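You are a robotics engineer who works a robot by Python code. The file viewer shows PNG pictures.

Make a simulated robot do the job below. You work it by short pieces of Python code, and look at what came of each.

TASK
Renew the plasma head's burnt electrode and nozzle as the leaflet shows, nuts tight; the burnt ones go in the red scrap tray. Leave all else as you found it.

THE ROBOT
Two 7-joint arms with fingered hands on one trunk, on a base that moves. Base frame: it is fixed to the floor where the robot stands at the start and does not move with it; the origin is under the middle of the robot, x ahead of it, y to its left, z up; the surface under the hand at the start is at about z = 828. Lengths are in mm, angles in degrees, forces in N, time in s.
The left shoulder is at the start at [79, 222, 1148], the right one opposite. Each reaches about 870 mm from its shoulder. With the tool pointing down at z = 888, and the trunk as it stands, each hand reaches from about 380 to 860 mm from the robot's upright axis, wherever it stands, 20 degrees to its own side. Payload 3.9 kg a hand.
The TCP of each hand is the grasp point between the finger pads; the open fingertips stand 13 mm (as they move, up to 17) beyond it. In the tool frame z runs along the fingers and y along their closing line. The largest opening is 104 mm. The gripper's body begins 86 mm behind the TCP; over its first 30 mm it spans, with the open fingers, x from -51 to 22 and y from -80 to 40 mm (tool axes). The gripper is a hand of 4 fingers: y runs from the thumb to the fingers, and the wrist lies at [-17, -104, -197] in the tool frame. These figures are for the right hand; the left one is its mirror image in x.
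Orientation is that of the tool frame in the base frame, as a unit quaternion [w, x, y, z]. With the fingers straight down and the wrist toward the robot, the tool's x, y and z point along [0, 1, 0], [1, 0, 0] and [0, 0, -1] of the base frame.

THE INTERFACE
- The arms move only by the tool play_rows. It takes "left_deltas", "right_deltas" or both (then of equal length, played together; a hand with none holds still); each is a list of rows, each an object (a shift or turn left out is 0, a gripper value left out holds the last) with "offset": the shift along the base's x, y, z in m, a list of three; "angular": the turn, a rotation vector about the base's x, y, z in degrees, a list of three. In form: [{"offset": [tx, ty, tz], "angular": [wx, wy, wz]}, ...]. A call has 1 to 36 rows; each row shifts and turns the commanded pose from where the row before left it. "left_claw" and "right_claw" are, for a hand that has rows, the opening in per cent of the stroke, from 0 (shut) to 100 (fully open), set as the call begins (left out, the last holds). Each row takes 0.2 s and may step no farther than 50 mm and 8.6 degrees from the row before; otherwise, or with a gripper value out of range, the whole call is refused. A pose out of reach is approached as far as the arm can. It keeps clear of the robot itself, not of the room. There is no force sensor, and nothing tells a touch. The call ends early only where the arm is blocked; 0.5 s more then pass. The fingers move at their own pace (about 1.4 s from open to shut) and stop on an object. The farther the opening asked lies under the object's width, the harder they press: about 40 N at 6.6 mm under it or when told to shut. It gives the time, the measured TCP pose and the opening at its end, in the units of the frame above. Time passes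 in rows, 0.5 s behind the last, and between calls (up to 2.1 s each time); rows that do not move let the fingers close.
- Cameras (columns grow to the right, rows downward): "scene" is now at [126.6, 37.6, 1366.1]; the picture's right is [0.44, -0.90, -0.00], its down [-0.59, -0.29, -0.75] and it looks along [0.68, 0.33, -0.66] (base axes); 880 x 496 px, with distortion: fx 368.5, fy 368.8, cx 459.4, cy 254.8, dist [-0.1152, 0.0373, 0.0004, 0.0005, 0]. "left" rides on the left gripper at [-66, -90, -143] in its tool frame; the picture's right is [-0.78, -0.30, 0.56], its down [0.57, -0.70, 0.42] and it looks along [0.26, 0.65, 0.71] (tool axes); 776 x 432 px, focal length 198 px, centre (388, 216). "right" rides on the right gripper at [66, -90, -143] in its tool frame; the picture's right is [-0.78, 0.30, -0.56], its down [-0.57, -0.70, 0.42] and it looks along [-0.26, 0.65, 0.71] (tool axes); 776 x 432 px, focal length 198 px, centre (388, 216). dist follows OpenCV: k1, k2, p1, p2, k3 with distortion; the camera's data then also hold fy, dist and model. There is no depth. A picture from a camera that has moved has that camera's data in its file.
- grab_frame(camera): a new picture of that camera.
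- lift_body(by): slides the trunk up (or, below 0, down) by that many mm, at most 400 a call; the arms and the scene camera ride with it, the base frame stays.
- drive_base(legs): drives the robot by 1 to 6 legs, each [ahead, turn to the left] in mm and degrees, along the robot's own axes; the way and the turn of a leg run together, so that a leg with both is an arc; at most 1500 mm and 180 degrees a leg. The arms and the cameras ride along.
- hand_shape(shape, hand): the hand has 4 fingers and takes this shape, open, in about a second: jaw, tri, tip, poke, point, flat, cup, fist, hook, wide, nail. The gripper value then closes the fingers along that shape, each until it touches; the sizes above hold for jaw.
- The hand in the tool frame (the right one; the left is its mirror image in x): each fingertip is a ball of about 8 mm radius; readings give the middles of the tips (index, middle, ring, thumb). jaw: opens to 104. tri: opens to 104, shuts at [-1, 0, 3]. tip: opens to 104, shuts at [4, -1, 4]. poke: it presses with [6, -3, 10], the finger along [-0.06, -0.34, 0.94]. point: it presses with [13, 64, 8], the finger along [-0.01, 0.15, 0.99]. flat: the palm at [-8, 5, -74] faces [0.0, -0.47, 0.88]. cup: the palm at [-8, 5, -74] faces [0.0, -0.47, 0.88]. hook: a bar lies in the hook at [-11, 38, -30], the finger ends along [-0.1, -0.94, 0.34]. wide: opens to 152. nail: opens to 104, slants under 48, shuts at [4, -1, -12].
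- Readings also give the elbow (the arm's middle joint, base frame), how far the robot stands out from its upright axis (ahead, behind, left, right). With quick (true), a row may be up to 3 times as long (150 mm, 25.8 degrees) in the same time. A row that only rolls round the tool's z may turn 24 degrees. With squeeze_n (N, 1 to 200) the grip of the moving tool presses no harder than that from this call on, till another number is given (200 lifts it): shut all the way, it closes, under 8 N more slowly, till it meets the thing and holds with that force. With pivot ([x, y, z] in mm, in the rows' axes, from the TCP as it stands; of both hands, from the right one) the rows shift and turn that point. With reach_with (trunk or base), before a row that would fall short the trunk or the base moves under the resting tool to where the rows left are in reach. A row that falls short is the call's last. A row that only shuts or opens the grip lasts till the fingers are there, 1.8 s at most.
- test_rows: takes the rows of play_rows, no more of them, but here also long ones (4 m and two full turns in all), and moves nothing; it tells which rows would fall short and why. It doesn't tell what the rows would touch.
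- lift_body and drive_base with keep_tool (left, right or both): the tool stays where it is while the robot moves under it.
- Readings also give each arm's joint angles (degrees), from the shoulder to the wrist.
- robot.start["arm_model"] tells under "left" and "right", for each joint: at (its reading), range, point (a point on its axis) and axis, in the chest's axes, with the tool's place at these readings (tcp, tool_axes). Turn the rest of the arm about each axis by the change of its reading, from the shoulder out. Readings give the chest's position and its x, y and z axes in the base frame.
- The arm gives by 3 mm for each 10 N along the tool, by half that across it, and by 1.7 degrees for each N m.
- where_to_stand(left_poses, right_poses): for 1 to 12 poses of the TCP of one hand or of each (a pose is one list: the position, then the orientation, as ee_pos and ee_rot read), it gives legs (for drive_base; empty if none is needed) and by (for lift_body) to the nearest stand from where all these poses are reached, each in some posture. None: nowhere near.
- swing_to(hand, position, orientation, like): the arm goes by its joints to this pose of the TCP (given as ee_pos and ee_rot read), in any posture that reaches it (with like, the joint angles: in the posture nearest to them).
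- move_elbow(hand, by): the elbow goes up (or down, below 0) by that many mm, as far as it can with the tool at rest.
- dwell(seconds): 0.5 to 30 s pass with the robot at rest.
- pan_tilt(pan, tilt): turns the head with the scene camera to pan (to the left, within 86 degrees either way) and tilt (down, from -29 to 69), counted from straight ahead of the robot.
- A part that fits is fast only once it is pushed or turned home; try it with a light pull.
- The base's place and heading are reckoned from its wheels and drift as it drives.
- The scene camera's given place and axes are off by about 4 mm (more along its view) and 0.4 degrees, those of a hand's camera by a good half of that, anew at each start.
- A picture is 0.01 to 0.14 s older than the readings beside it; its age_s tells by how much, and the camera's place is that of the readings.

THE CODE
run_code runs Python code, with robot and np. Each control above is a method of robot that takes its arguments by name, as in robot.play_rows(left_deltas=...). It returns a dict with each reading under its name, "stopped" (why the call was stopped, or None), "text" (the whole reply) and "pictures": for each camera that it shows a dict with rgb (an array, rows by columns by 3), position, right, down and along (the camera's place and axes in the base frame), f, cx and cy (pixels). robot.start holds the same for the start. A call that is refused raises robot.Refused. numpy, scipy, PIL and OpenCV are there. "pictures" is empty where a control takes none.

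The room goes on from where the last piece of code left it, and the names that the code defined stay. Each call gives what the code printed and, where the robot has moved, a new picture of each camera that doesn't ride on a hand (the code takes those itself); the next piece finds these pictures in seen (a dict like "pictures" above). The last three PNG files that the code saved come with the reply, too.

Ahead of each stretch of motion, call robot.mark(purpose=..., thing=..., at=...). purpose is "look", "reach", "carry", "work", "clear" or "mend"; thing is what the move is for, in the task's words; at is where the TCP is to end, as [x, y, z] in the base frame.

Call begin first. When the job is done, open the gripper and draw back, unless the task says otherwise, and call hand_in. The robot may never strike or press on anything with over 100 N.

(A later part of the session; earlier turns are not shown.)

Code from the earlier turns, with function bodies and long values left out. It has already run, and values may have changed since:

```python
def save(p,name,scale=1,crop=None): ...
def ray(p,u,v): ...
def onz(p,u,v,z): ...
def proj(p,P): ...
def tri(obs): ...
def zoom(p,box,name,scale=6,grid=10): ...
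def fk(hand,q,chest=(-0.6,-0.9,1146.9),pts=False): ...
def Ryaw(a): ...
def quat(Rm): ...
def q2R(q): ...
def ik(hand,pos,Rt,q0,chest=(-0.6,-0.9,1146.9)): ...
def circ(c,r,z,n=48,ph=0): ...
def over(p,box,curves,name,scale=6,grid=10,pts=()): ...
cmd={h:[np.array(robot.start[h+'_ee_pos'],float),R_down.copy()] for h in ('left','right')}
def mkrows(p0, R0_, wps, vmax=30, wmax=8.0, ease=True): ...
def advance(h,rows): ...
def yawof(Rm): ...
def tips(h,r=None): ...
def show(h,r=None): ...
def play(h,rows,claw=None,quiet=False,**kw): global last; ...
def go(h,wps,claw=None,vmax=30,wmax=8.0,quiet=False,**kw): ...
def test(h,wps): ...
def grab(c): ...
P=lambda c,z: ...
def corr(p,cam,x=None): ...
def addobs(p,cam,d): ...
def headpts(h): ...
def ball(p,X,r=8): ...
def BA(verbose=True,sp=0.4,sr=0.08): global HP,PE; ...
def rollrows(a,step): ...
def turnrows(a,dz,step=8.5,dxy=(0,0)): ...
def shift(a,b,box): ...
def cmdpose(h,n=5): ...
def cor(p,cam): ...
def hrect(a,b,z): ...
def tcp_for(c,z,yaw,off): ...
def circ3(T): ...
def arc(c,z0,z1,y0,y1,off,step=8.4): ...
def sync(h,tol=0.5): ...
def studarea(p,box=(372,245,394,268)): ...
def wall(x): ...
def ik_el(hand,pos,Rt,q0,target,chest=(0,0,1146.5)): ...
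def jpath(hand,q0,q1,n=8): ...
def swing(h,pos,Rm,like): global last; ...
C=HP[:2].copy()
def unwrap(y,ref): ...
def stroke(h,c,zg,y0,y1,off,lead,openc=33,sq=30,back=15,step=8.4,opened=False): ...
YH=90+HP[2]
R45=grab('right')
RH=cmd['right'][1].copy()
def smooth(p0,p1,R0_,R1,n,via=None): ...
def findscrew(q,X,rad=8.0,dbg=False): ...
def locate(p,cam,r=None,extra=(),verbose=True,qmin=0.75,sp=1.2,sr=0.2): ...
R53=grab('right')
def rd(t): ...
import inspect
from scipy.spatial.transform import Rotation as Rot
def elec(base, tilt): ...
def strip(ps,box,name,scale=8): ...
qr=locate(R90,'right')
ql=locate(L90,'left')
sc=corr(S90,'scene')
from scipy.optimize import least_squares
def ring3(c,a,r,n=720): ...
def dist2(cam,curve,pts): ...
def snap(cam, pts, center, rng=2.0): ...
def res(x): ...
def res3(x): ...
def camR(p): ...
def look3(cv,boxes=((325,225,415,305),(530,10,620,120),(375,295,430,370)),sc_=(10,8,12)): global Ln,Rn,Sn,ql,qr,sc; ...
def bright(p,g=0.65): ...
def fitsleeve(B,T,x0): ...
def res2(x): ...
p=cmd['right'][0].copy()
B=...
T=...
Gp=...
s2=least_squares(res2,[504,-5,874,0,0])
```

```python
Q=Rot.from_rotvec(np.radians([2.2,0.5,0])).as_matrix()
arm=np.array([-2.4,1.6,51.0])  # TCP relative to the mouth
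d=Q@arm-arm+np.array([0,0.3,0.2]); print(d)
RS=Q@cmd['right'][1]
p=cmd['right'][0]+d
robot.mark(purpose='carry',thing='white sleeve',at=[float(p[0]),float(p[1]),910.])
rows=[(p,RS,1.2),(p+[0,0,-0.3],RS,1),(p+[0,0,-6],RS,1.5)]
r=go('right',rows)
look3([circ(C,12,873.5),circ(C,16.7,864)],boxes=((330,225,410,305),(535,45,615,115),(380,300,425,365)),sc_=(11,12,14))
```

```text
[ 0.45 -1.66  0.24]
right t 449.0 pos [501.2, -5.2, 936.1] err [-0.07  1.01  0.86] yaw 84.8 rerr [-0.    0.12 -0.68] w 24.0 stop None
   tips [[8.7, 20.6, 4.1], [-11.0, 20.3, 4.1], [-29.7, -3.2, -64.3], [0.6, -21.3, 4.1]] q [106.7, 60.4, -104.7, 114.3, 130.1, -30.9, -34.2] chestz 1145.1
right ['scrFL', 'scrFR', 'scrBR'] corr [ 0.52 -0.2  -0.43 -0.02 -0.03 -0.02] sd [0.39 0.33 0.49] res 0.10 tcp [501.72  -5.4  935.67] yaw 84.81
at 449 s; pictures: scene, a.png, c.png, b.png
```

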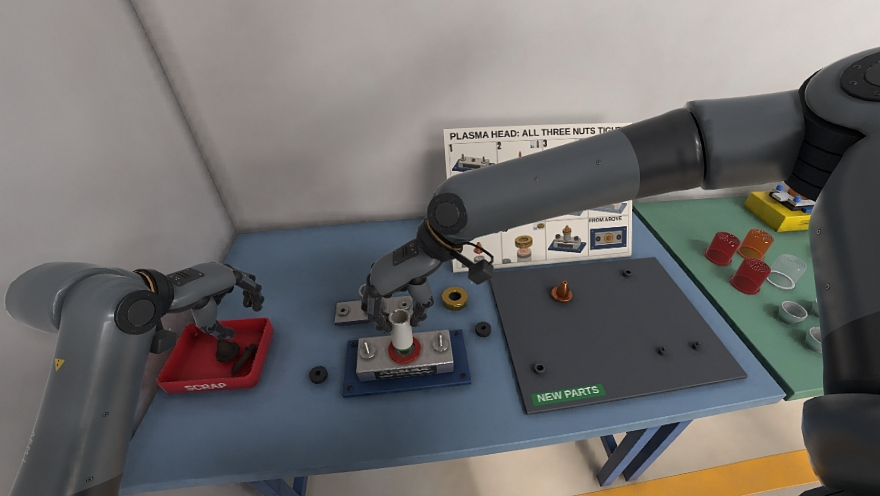

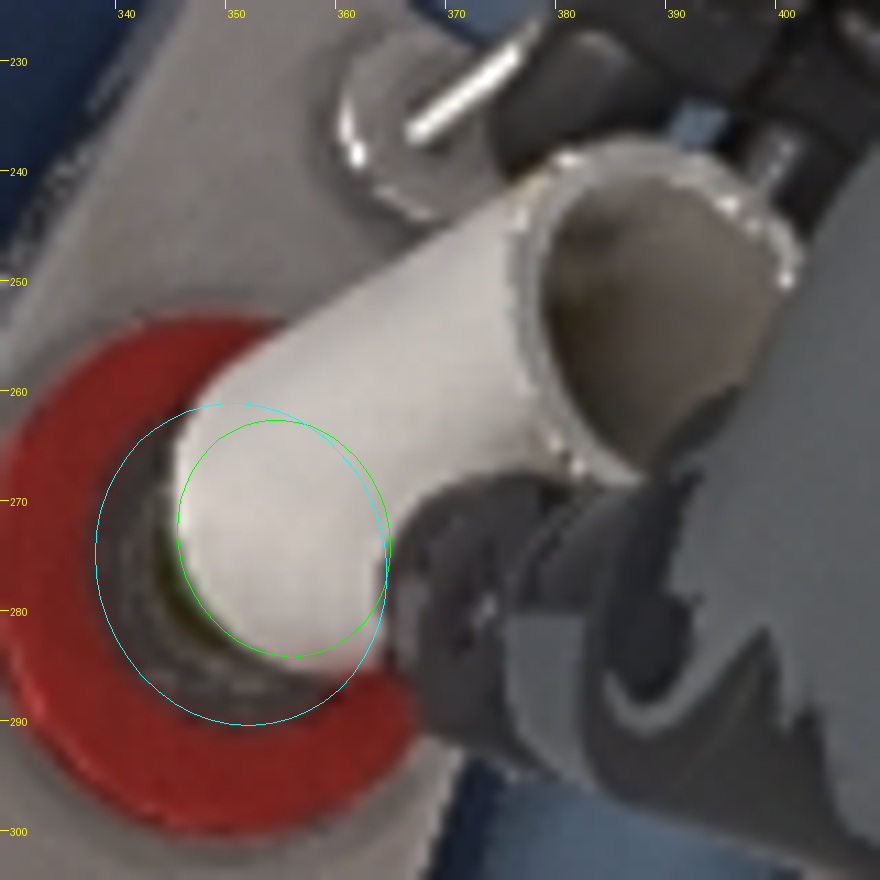

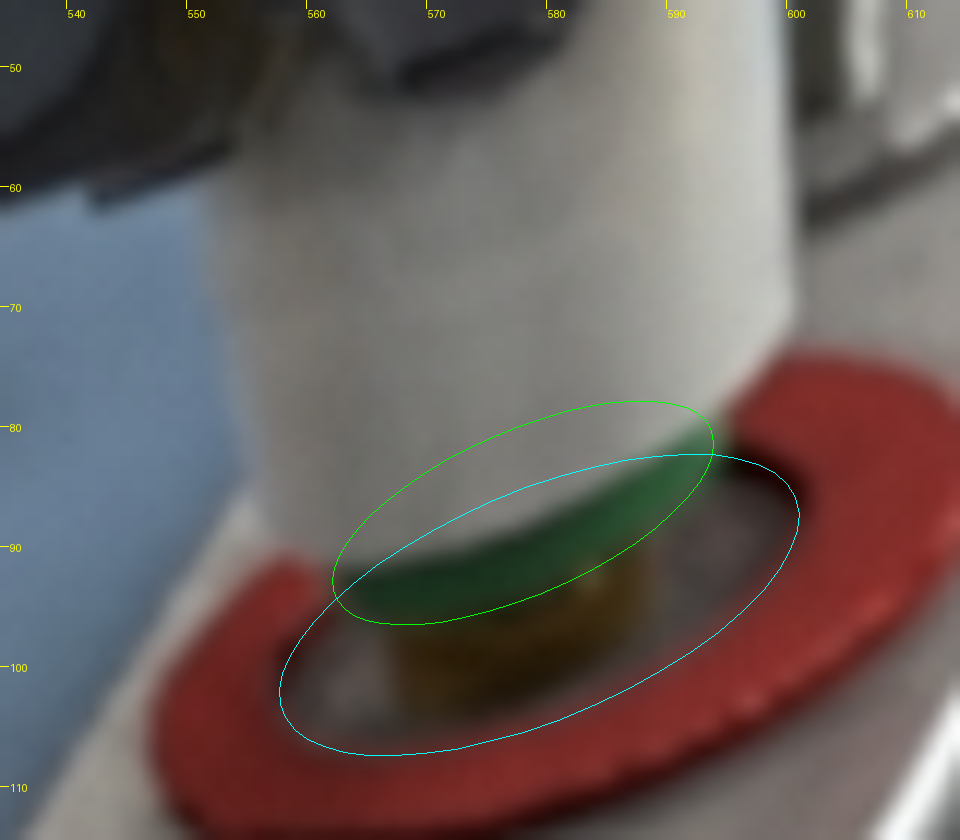

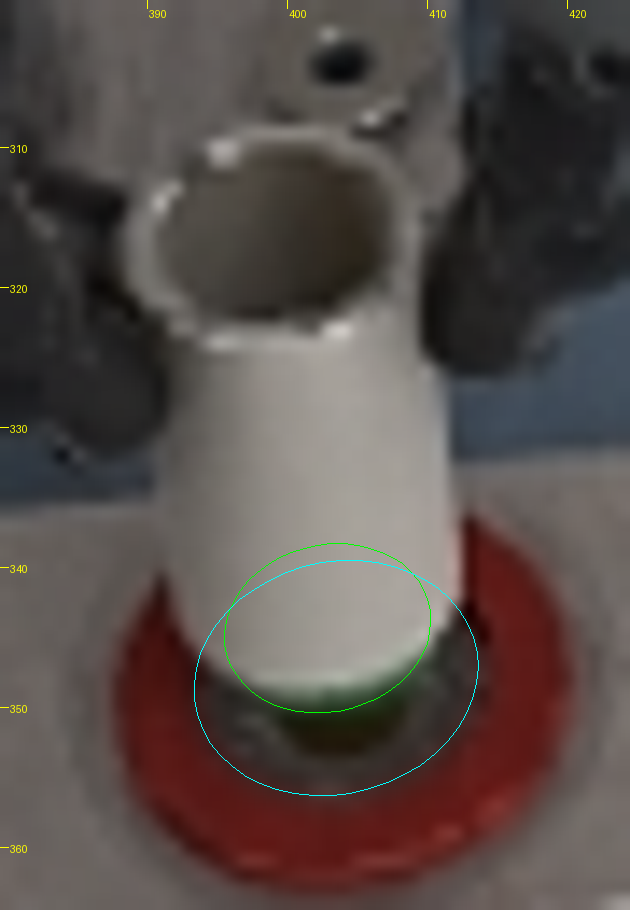

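```python
B={'r':(qr,[(345.3,266),(345.8,273),(348.5,280),(353,284),(359,285.7),(363.5,285.7)]),
   'l':(ql,[(557,89),(561,91.3),(566,91.7),(574,89.8),(584,85),(592,80),(600,72)]),
   's':(sc,[(392.5,345),(400,348.3),(407,347),(412,342.5)])}
T={'r':(qr,[(375.3,251),(378,240),(386,236.5),(398,242),(384,268)]),'s':(sc,[(388.2,317),(400,308),(409.3,315),(398,324.3)])}
x=fitsleeve(B,T,[504,-5,887])
print(cmd['right'][0],cmdpose('right'))
```

```text
bottom [502.68  -4.57 883.72] tilt deg [ 0.73 -0.49] L,R [59.05 16.21] res 0.6852950695591192
[501.27  -6.21 935.24] [501.49  -6.52 935.1 ]
at 449 s; pictures: scene
```

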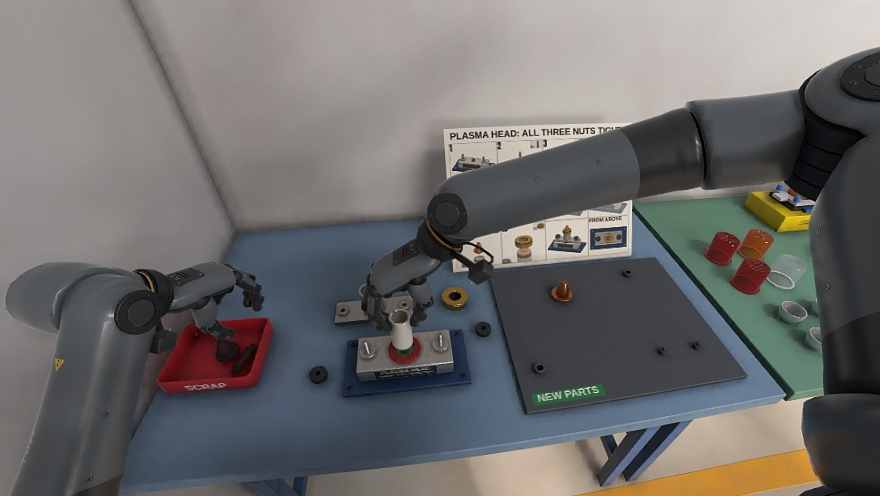

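```python
p=cmd['right'][0].copy()
r=go('right',[(p+[0.4,0,-17.5],RS,3.5)])
look3([circ(C,16.2,866),circ(C,16.2,924.6),circ(C,16.7,864),circ(C,26,864)],boxes=((330,225,410,305),(535,50,620,120),(380,305,425,370)),sc_=(11,11,14))
```

```text
right t 450.5 pos [501.4, -5.3, 917.1] err [-0.27  0.91 -0.64] yaw 84.8 rerr [-0.    0.12 -0.68] w 24.0 stop None
   tips [[8.7, 20.6, 4.1], [-11.0, 20.3, 4.1], [-29.7, -3.2, -64.3], [0.6, -21.3, 4.1]] q [104.9, 59.4, -105.4, 113.9, 128.6, -29.2, -34.4] chestz 1145.1
right ['scrFL', 'scrFR', 'scrBR'] corr [ 0.34 -0.23  0.01 -0.07 -0.04  0.03] sd [0.33 0.28 0.45] res 0.06 tcp [501.74  -5.53 917.11] yaw 84.86
at 451 s; pictures: scene, a.png, c.png, b.png
```

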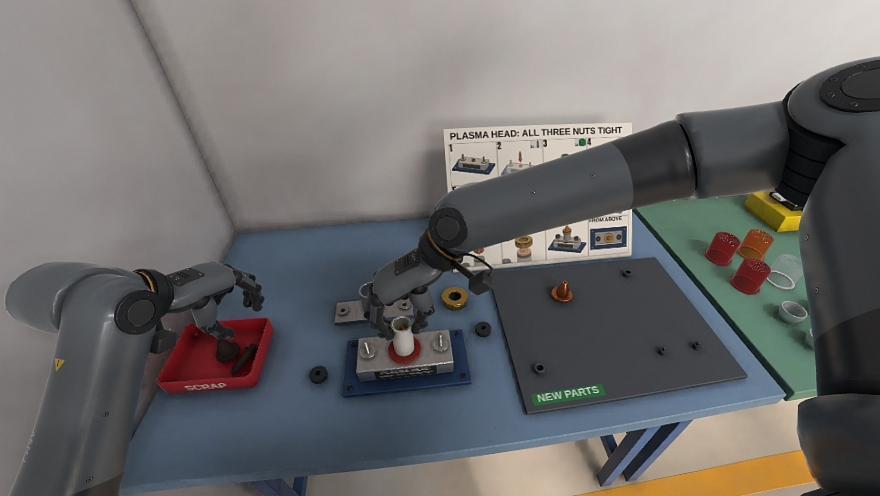

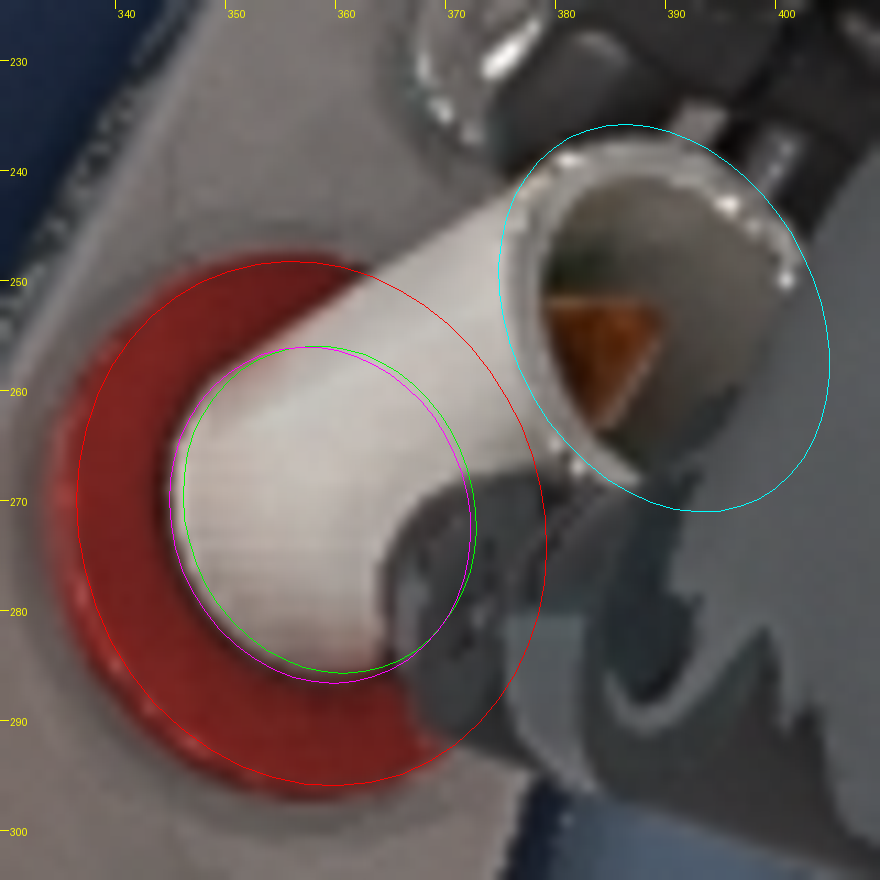

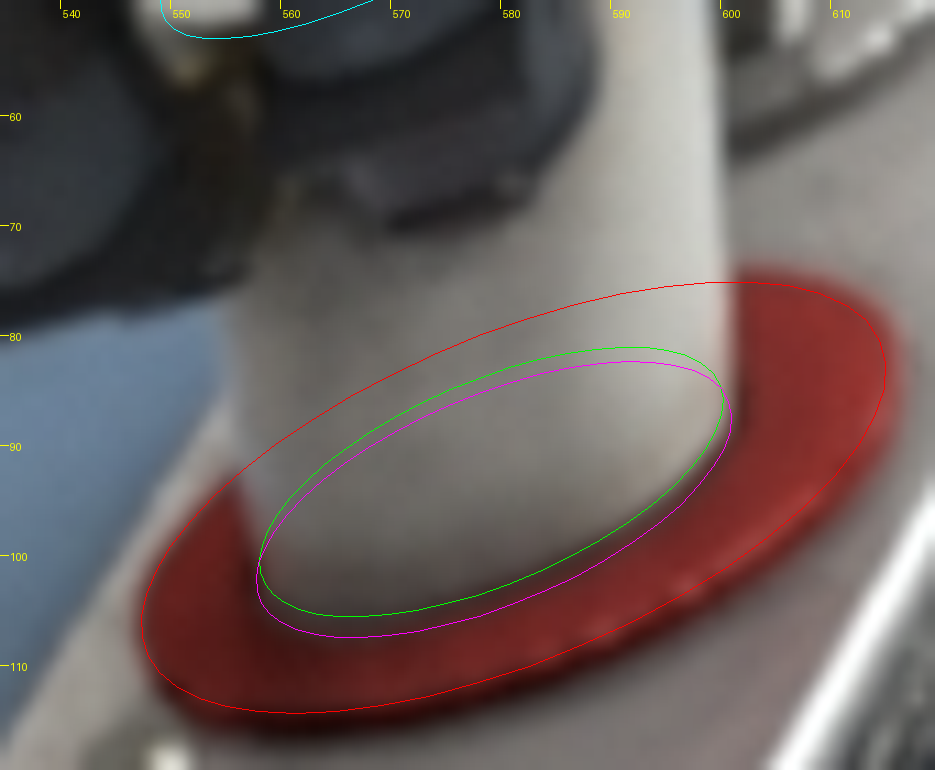

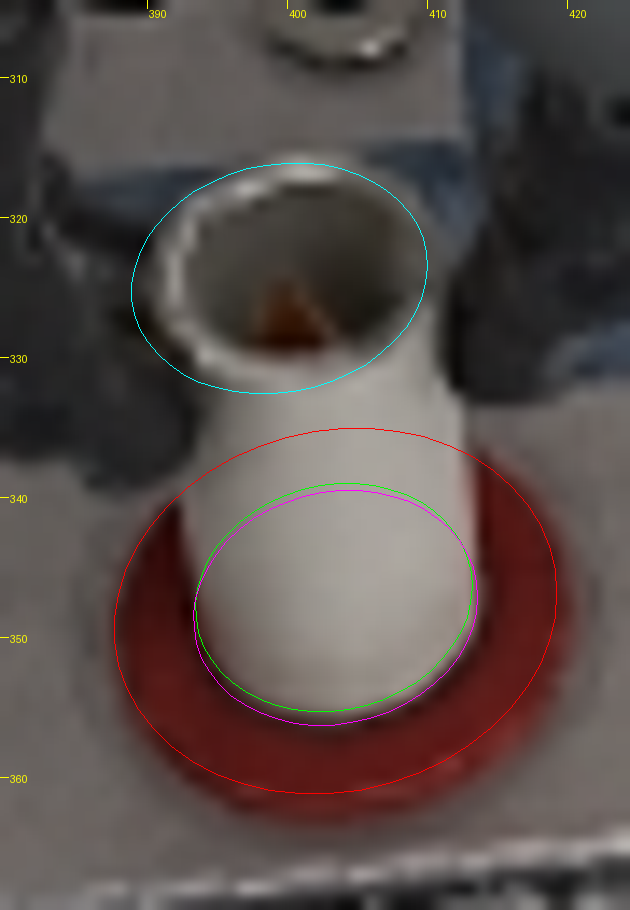

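```python
p=cmd['right'][0].copy()
robot.mark(purpose='work',thing='white sleeve',at=[float(p[0]),float(p[1]),910.])
r=go('right',[(p+[0.3,0,-8],RS,2)])
look3([circ(C,16.2,864),circ(C,16.2,919),circ(C,26,864)],boxes=((330,225,410,305),(535,50,620,120),(380,305,425,370)),sc_=(11,11,14))
strip([R53,Rn],(325,220,415,305),'d.png',8)
```

```text
right t 451.7 pos [501.6, -5.9, 911.7] err [-0.37  0.31  1.96] yaw 84.9 rerr [ 0.11 -0.01 -0.57] w 24.0 stop None
   tips [[8.7, 20.6, 4.1], [-11.0, 20.3, 4.1], [-29.7, -3.2, -64.3], [0.6, -21.3, 4.1]] q [104.8, 58.5, -106.5, 113.4, 128.9, -28.0, -35.1] chestz 1147.5
right ['scrFL', 'scrFR', 'scrBR'] corr [-1.   -0.27 -0.07  0.03  0.04  0.05] sd [0.32 0.26 0.44] res 0.16 tcp [500.6   -6.17 911.63] yaw 85.00
at 452 s; pictures: scene, c.png, b.png, d.png
```

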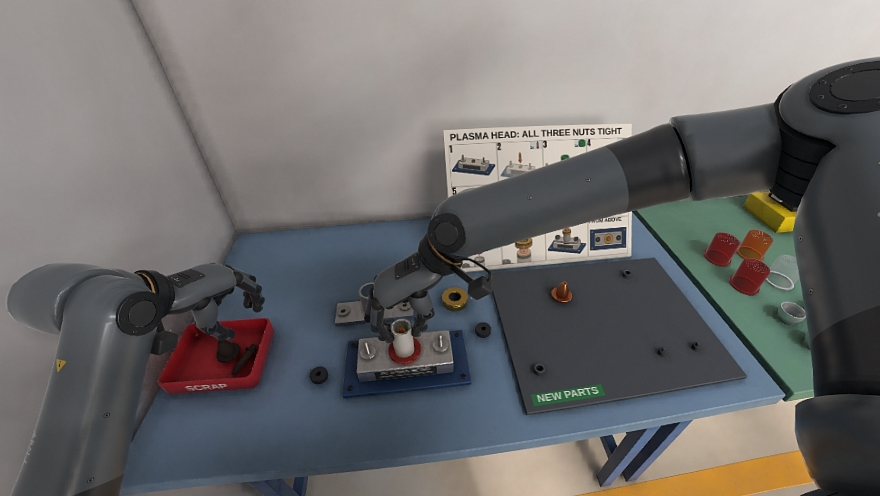

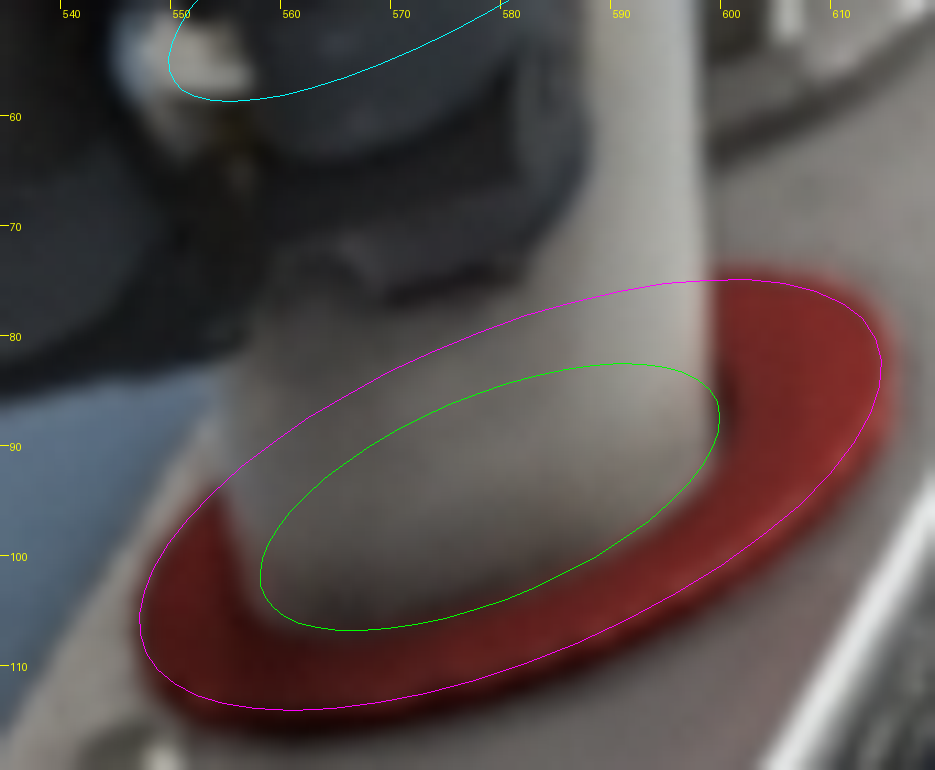

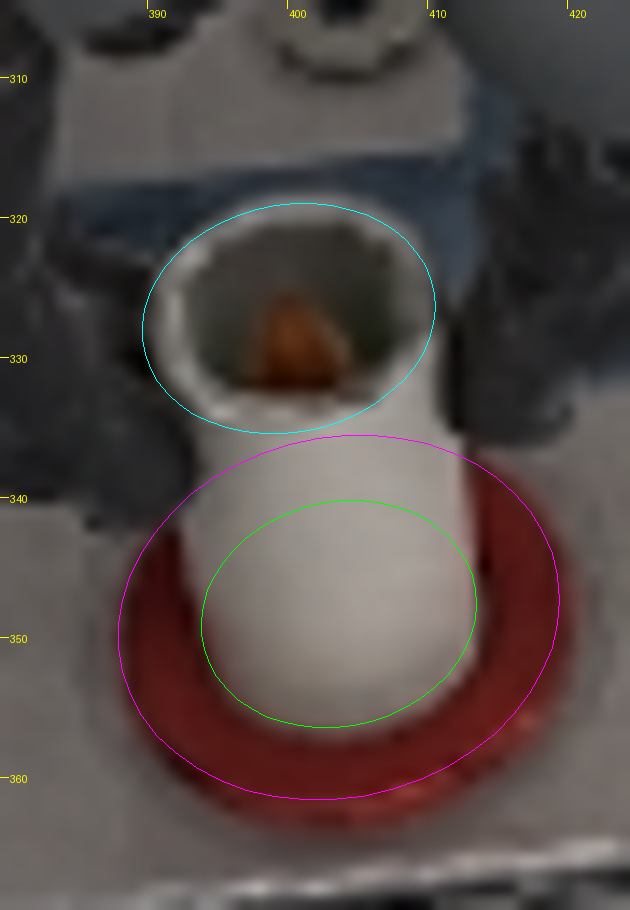

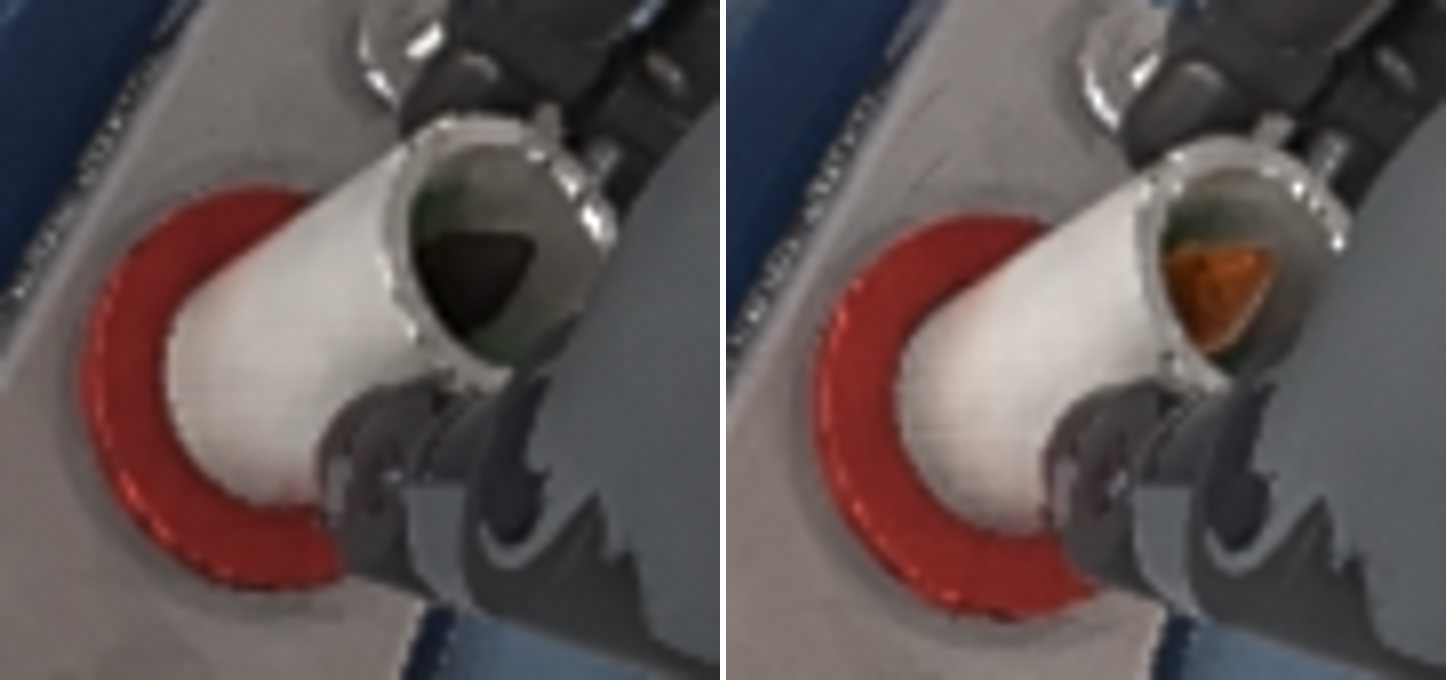

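```python
p=cmd['right'][0].copy()
robot.mark(purpose='clear',thing='white sleeve',at=[float(p[0]),float(p[1]),940.])
r=go('right',[(p+[0,0,1.2],RS,2),(p+[0,0,1.3],RS,2)],claw=42,quiet=True)
robot.mark(purpose='reach',thing='housing',at=[635.,45.,865.2])
r=go('right',[(p+[0.5,0.5,20],RH,12),(np.array([506,-4,942.]),RH,16),(np.array([590,28,938.]),RH,30),(np.array([634,45,912.]),RH,22),(np.array([635,45,898.]),RH,10)],claw=54)
R95=grab('right'); S95=grab('scene'); L95=grab('left')
ql=locate(L95,'left'); sc=corr(S95,'scene'); qr=locate(R95,'right')
cv=[circ(C,16.2,864),circ(C,16.2,919),circ(C,26,864),circ(C,1,922)]
over(ql,(535,15,620,120),cv,'c.png',scale=9)
over(sc,(380,305,425,370),cv,'b.png',scale=14)
save(R95,'a.png',scale=2)
```

```text
right t 455.3 pos [635.8, 45.3, 898.4] err [0.8 0.3 0.4] yaw 85.0 rerr [ 0.13  0.34 -0.57] w 53.8 stop None
   tips [[10.4, 35.9, 3.4], [-11.1, 36.0, 2.4], [-29.7, -6.5, -54.2], [0.1, -36.2, 2.8]] q [93.4, 33.6, -92.8, 69.4, 131.6, -47.1, -47.0] chestz 1145.5
left ['scrFL', 'scrBL'] corr [-0.76 -0.55  0.21 -0.03  0.16  0.13] sd [0.54 0.62 0.81] res 0.26 tcp [559.24 243.95 934.91] yaw -33.33
right ['scrBL'] corr [ 0.39 -0.51 -0.31 -0.02 -0.03  0.01] sd [0.37 0.72 1.06] res 0.04 tcp [636.19  44.79 898.09] yaw 84.97
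at 455 s; pictures: scene, c.png, b.png, a.png
```

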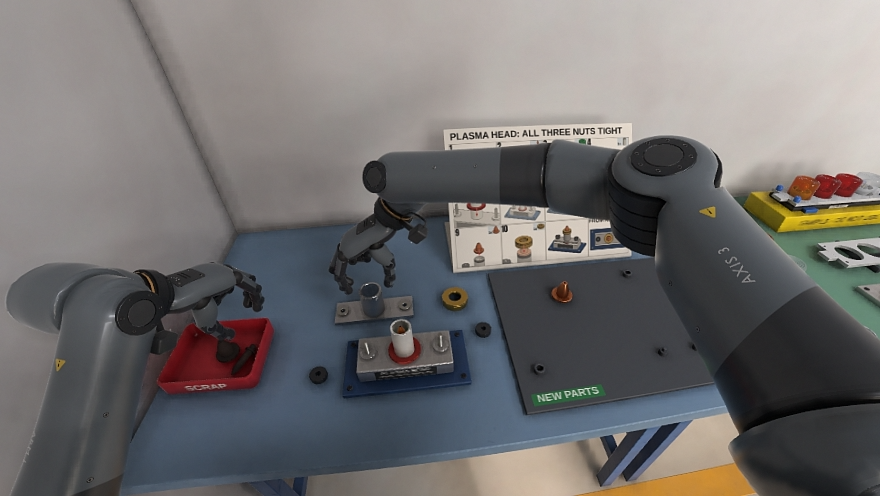

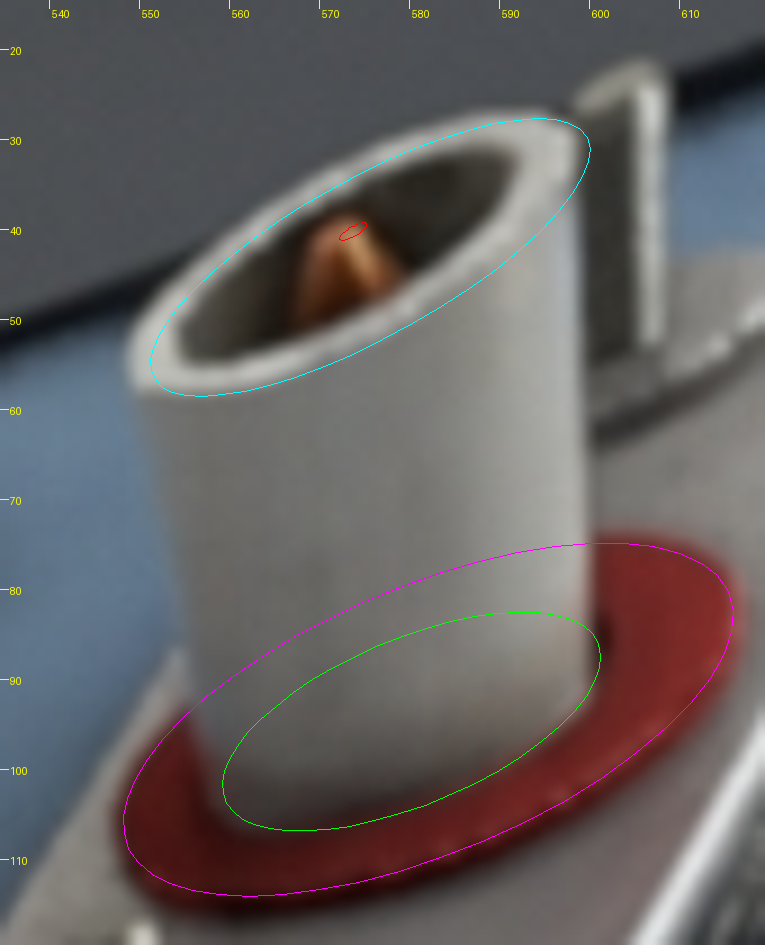

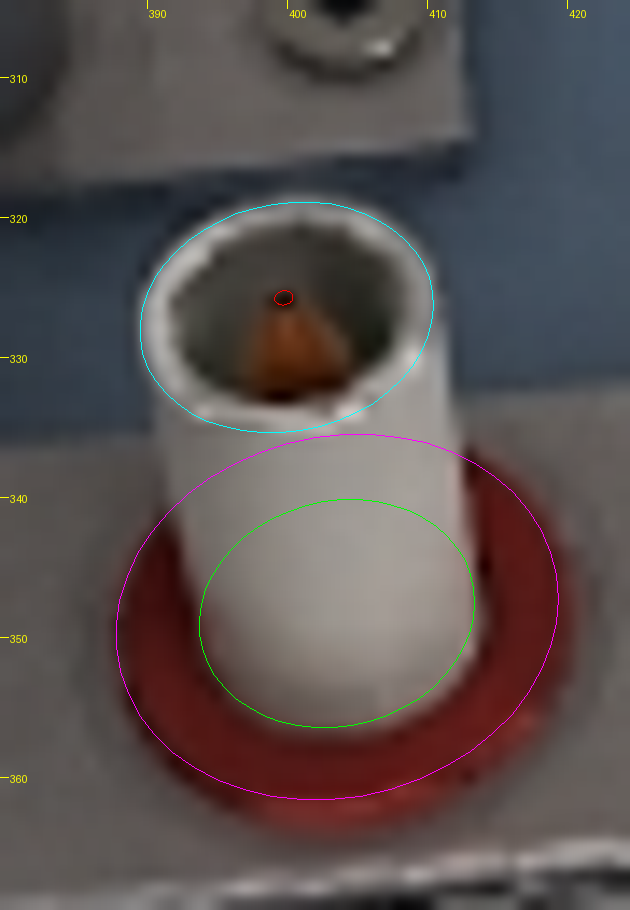

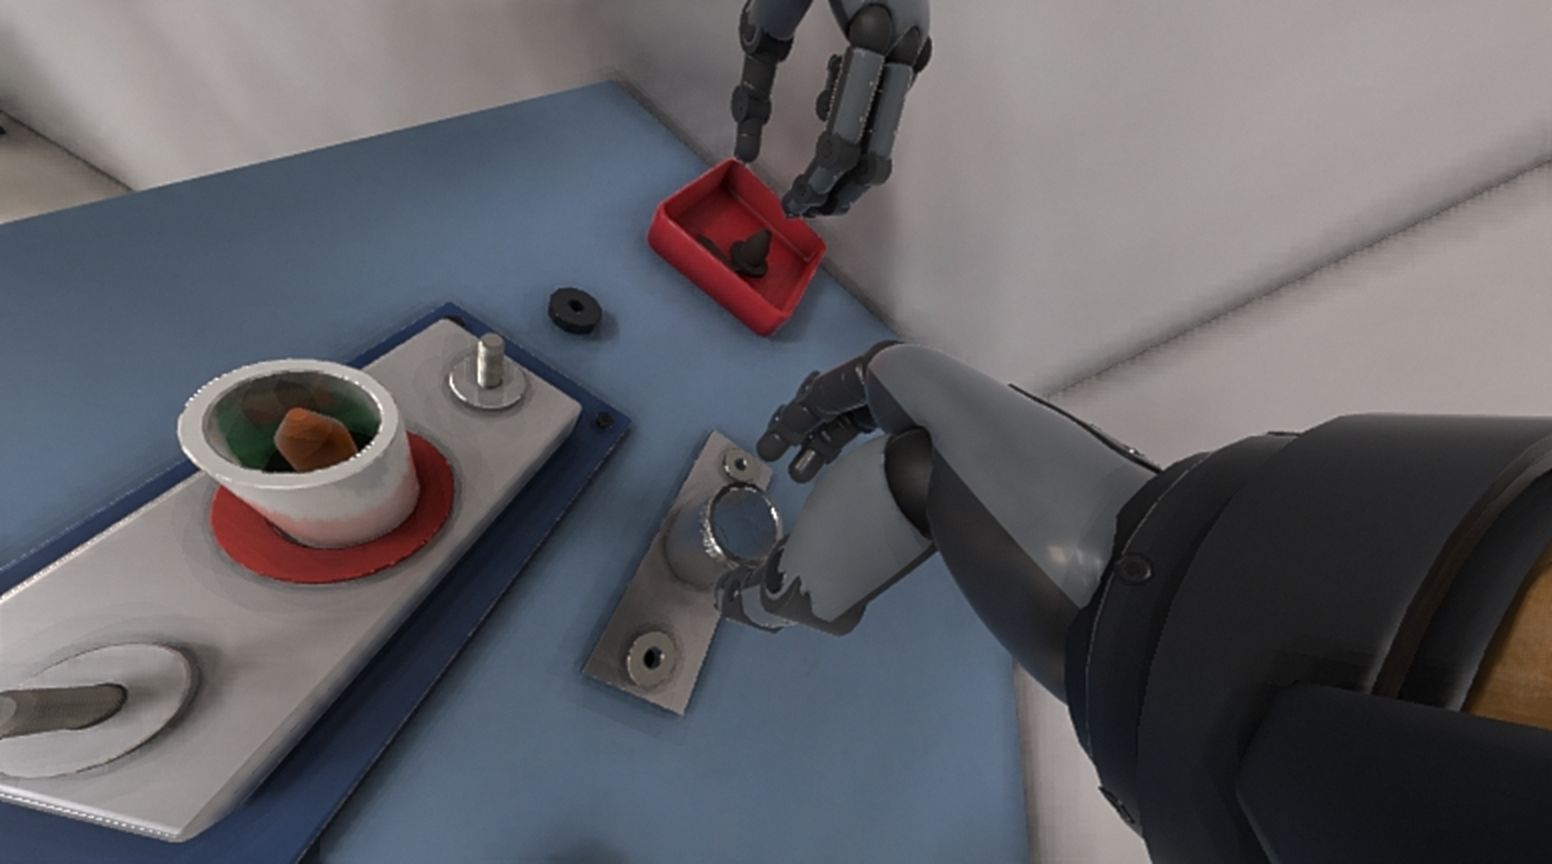

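```python
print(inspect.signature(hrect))
zoom(bright(R95),(280,205,410,370),'a.png',scale=7)
zoom(bright(S95),(328,275,420,330),'b.png',scale=14)
zoom(bright(L95),(425,115,510,205),'c.png',scale=11)
```

```text
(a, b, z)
at 455 s; pictures: a.png, b.png, c.png
```

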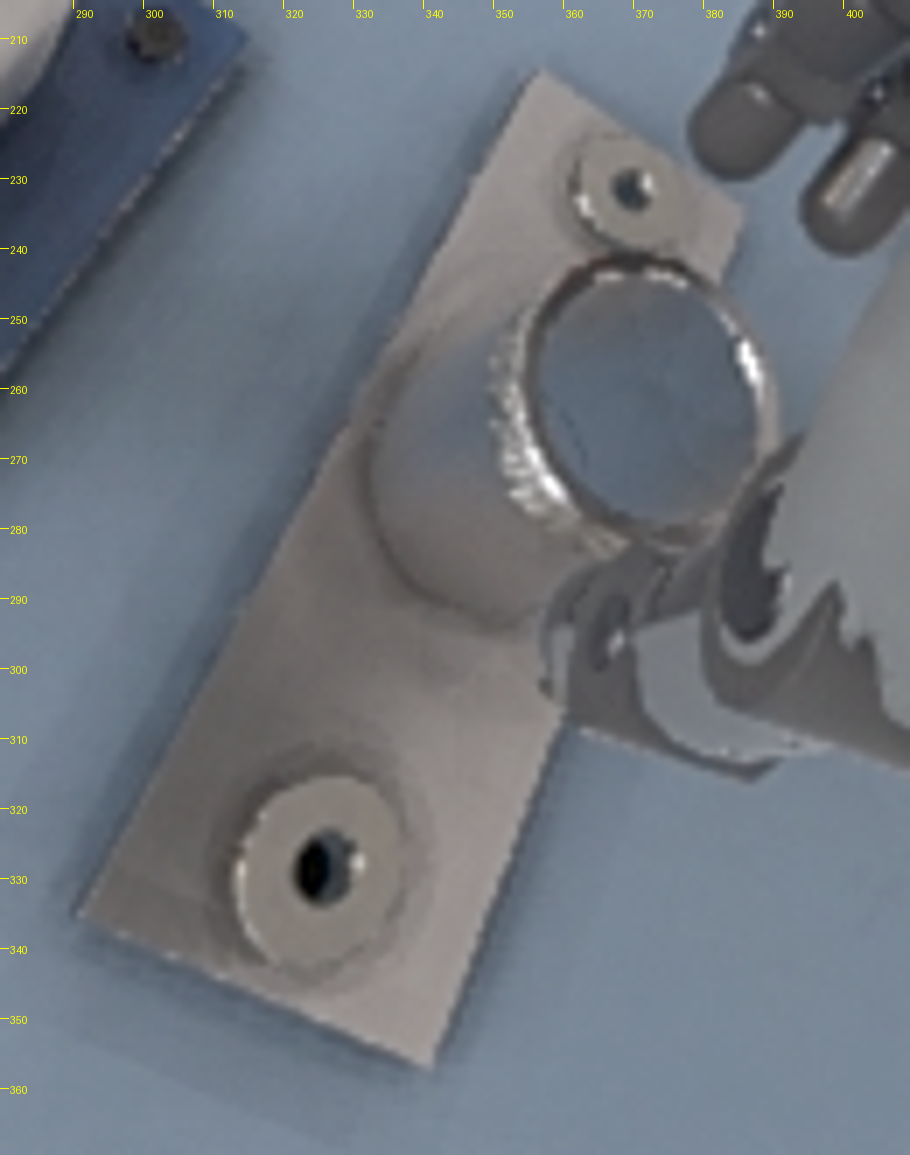

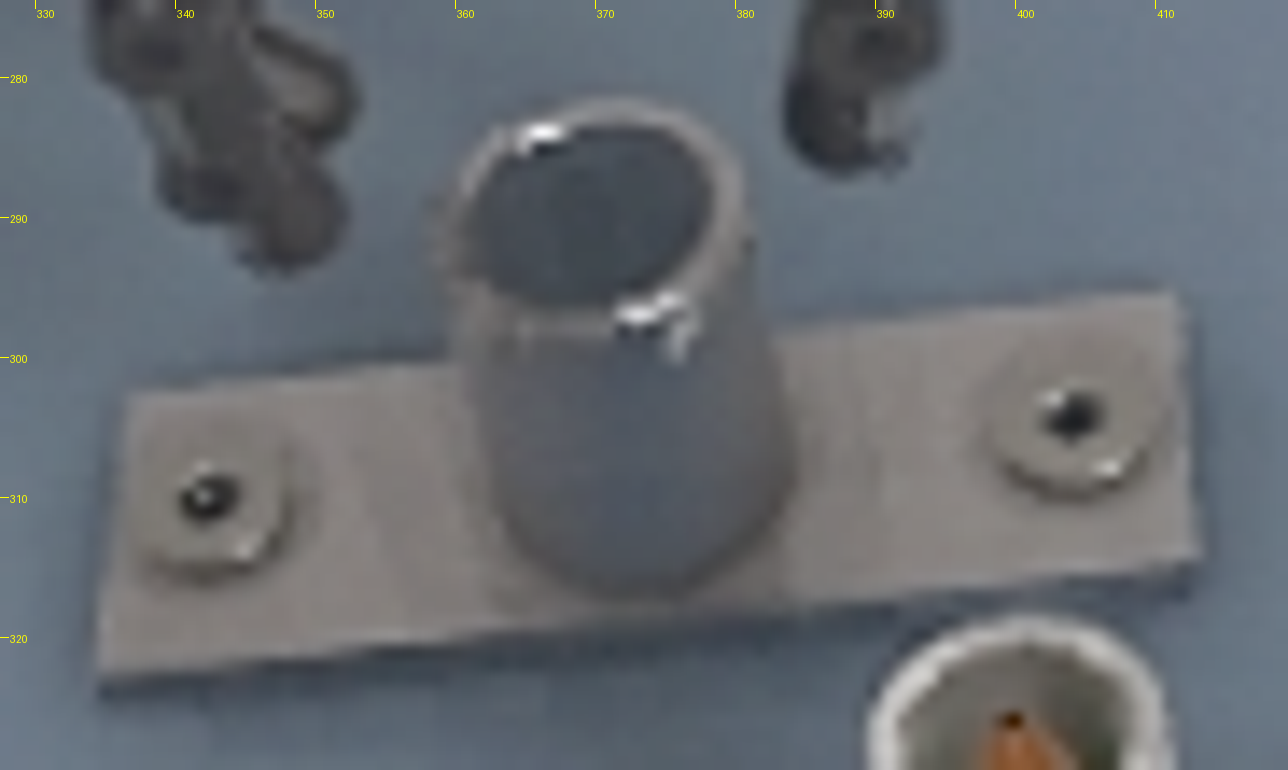

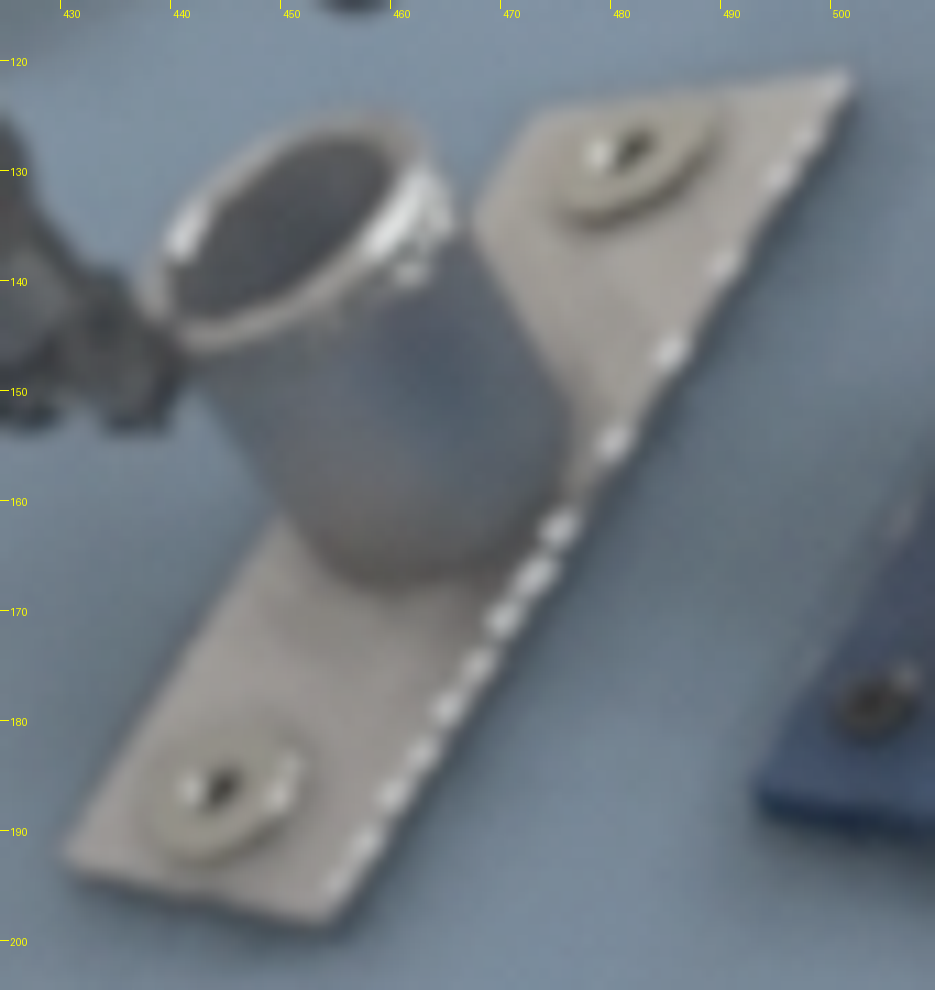

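```python
cr=[(357,214.3),(386,233.7),(341.3,357),(290.3,335)]
cs=[(334.3,322.6),(336.7,302.5),(411.3,295.4),(413.2,314.6)]
cl=[(454.5,198.3),(430,192.3),(473.5,124.2),(502.3,120.8)]
pts=[]
for a,b,c in zip(cr,cs,cl):
    t=tri([(qr,*a),(sc,*b),(ql,*c)]) if True else None
    print(t); pts.append(t[0] if isinstance(t,tuple) else t)
pts=np.array(pts); zf=pts[:,2].mean(); print(zf)
pr_=np.array([onz(qr,*a,zf) for a in cr]); print(pr_)
cen=pr_.mean(0); v=(pr_[0]+pr_[1]-pr_[2]-pr_[3])/2; print(cen,np.linalg.norm(v),np.degrees(np.arctan2(v[1],v[0])))
for a,b in (((370,231.3),(342.4,309.8)),((326.3,328.6),(404,304))):
    w=onz(qr,*a,zf+2.5); print(w,w-cen, tri([(qr,*a),(sc,*b)]))
print(onz(qr,372,262,zf+53.5))
```

```text
(array([614.28, 121.47, 827.05]), [1.2, 1.1, 1.1])
(array([664.88, 118.17, 828.58]), [0.6, 1.0, 0.5])
(array([655.63, -31.74, 828.11]), [0.2, 0.5, 0.4])
(array([603.64, -28.62, 827.8 ]), [0.9, 1.0, 0.5])
827.8852571193554
[[614.75 122.27 827.89]
 [665.02 119.32 827.89]
 [655.79 -31.57 827.89]
 [603.14 -27.91 827.89]]
[634.68  45.53 827.89] 150.8956189802673 86.04063186197284
[639.87 107.2  830.39] [ 5.19 61.67  2.5 ] (array([638.34, 104.4 , 833.99]), [0.3, 0.3])
[631.07 -14.57 830.39] [ -3.61 -60.1    2.5 ] (array([630.28, -14.96, 832.76]), [0.1, 0.1])
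[633.72  42.89 881.39]
at 455 s; pictures: none, as the robot has not moved
```

```python
tg=np.array([633.6,44.6,865.2])
robot.mark(purpose='reach',thing='housing',at=[float(x) for x in tg])
r=go('right',[(tg+[0,0,20],RH,10),(tg,RH,8)])
R96a=grab('right')
r=play('right',[{},{},{}],claw=0,squeeze_n=35)
R96=grab('right')
strip([R45,R96a,R96],(290,190,420,360),'b.png',4)
```

```text
right t 456.7 pos [633.7, 45.5, 864.9] err [ 0.1  0.9 -0.3] yaw 85.0 rerr [ 0.13  0.34 -0.57] w 53.8 stop None
   tips [[10.4, 35.9, 3.4], [-11.1, 36.0, 2.4], [-29.7, -6.5, -54.2], [0.1, -36.2, 2.8]] q [90.8, 31.7, -94.0, 67.9, 131.3, -44.7, -48.9] chestz 1148.3
right t 458.6 pos [633.6, 46.2, 864.4] err [ 0.   1.6 -0.8] yaw 84.8 rerr [ 0.01  0.34 -0.68] w 27.9 stop None
   tips [[8.4, 22.6, 4.2], [-10.8, 23.3, 3.7], [-30.3, -7.2, -60.6], [0.8, -26.1, 2.5]] q [90.8, 31.9, -94.1, 68.2, 131.3, -44.5, -48.6] chestz 1148.3
at 459 s; pictures: scene, b.png
```

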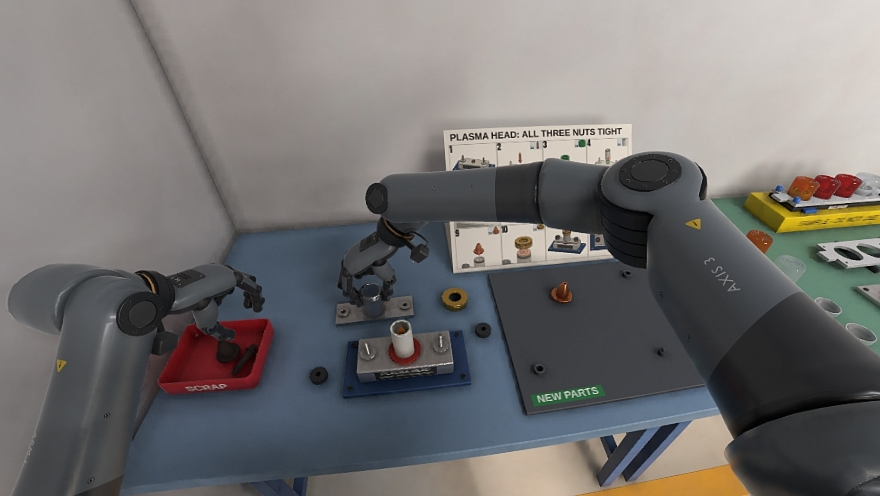

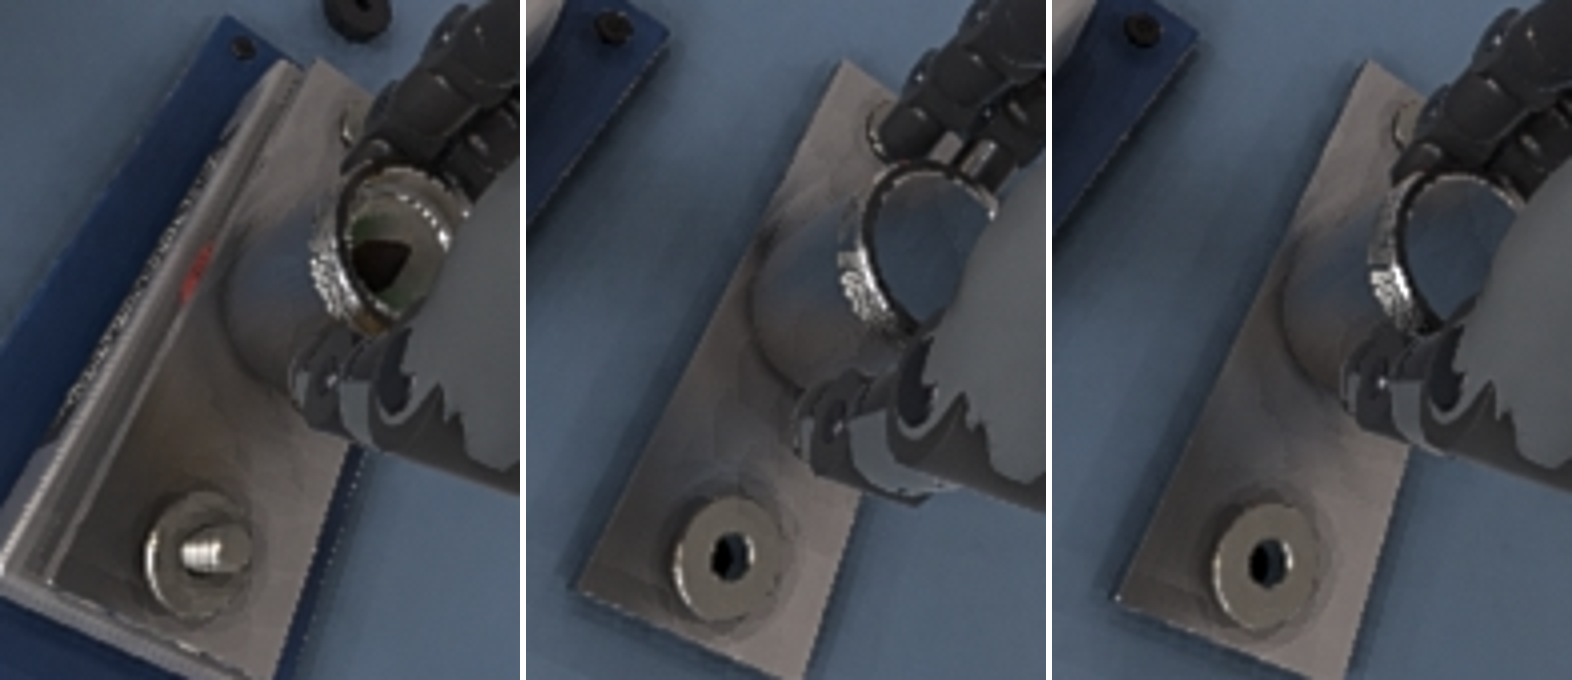

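```python
OH=np.array([-1.2,-0.8])
YHH=YH-1.0
tg=tcp_for(C+np.array([0.5,0]),968.5,YHH,OH); RHH=Ryaw(YHH)
robot.mark(purpose='carry',thing='housing',at=[float(tg[0]),float(tg[1]),910.])
p=cmd['right'][0].copy()
r=go('right',[(p+[0,0,6],RH,3),(p+[0,0,30],RH,10),(np.array([620,40,945.]),RH,18),(np.array([585,27,974.]),RHH,18),(np.array([tg[0]+12,tg[1]+4,976.]),RHH,18),(np.array([tg[0],tg[1],973.]),RHH,7),(tg,RHH,3)])
R97=grab('right'); S97=grab('scene'); L97=grab('left')
qr=locate(R97,'right'); ql=locate(L97,'left'); sc=corr(S97,'scene')
zoom(bright(R97),(280,190,420,370),'a.png',scale=6)
zoom(bright(S97),(345,285,460,375),'b.png',scale=11)
zoom(bright(L97),(470,0,680,160),'c.png',scale=6)
```

```text
right t 463.0 pos [502.8, -3.2, 967.7] err [ 0.22  0.49 -0.8 ] yaw 83.7 rerr [ 0.02  0.34 -0.83] w 26.9 stop None
   tips [[8.4, 22.6, 4.2], [-10.8, 23.3, 3.7], [-29.9, -5.6, -63.9], [0.8, -26.1, 2.5]] q [111.4, 60.6, -104.8, 114.6, 129.8, -33.6, -29.6] chestz 1147.8
right ['scrFL', 'scrFR', 'scrBR'] corr [-0.2  -0.19 -0.3  -0.11 -0.04 -0.03] sd [0.47 0.44 0.56] res 0.21 tcp [502.6   -3.39 967.4 ] yaw 83.67
left ['scrFL', 'scrBL'] corr [-0.5  -1.56 -0.52 -0.03  0.07 -0.02] sd [0.54 0.62 0.81] res 0.21 tcp [559.5  242.94 934.18] yaw -33.50
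at 463 s; pictures: scene, a.png, b.png, c.png
```

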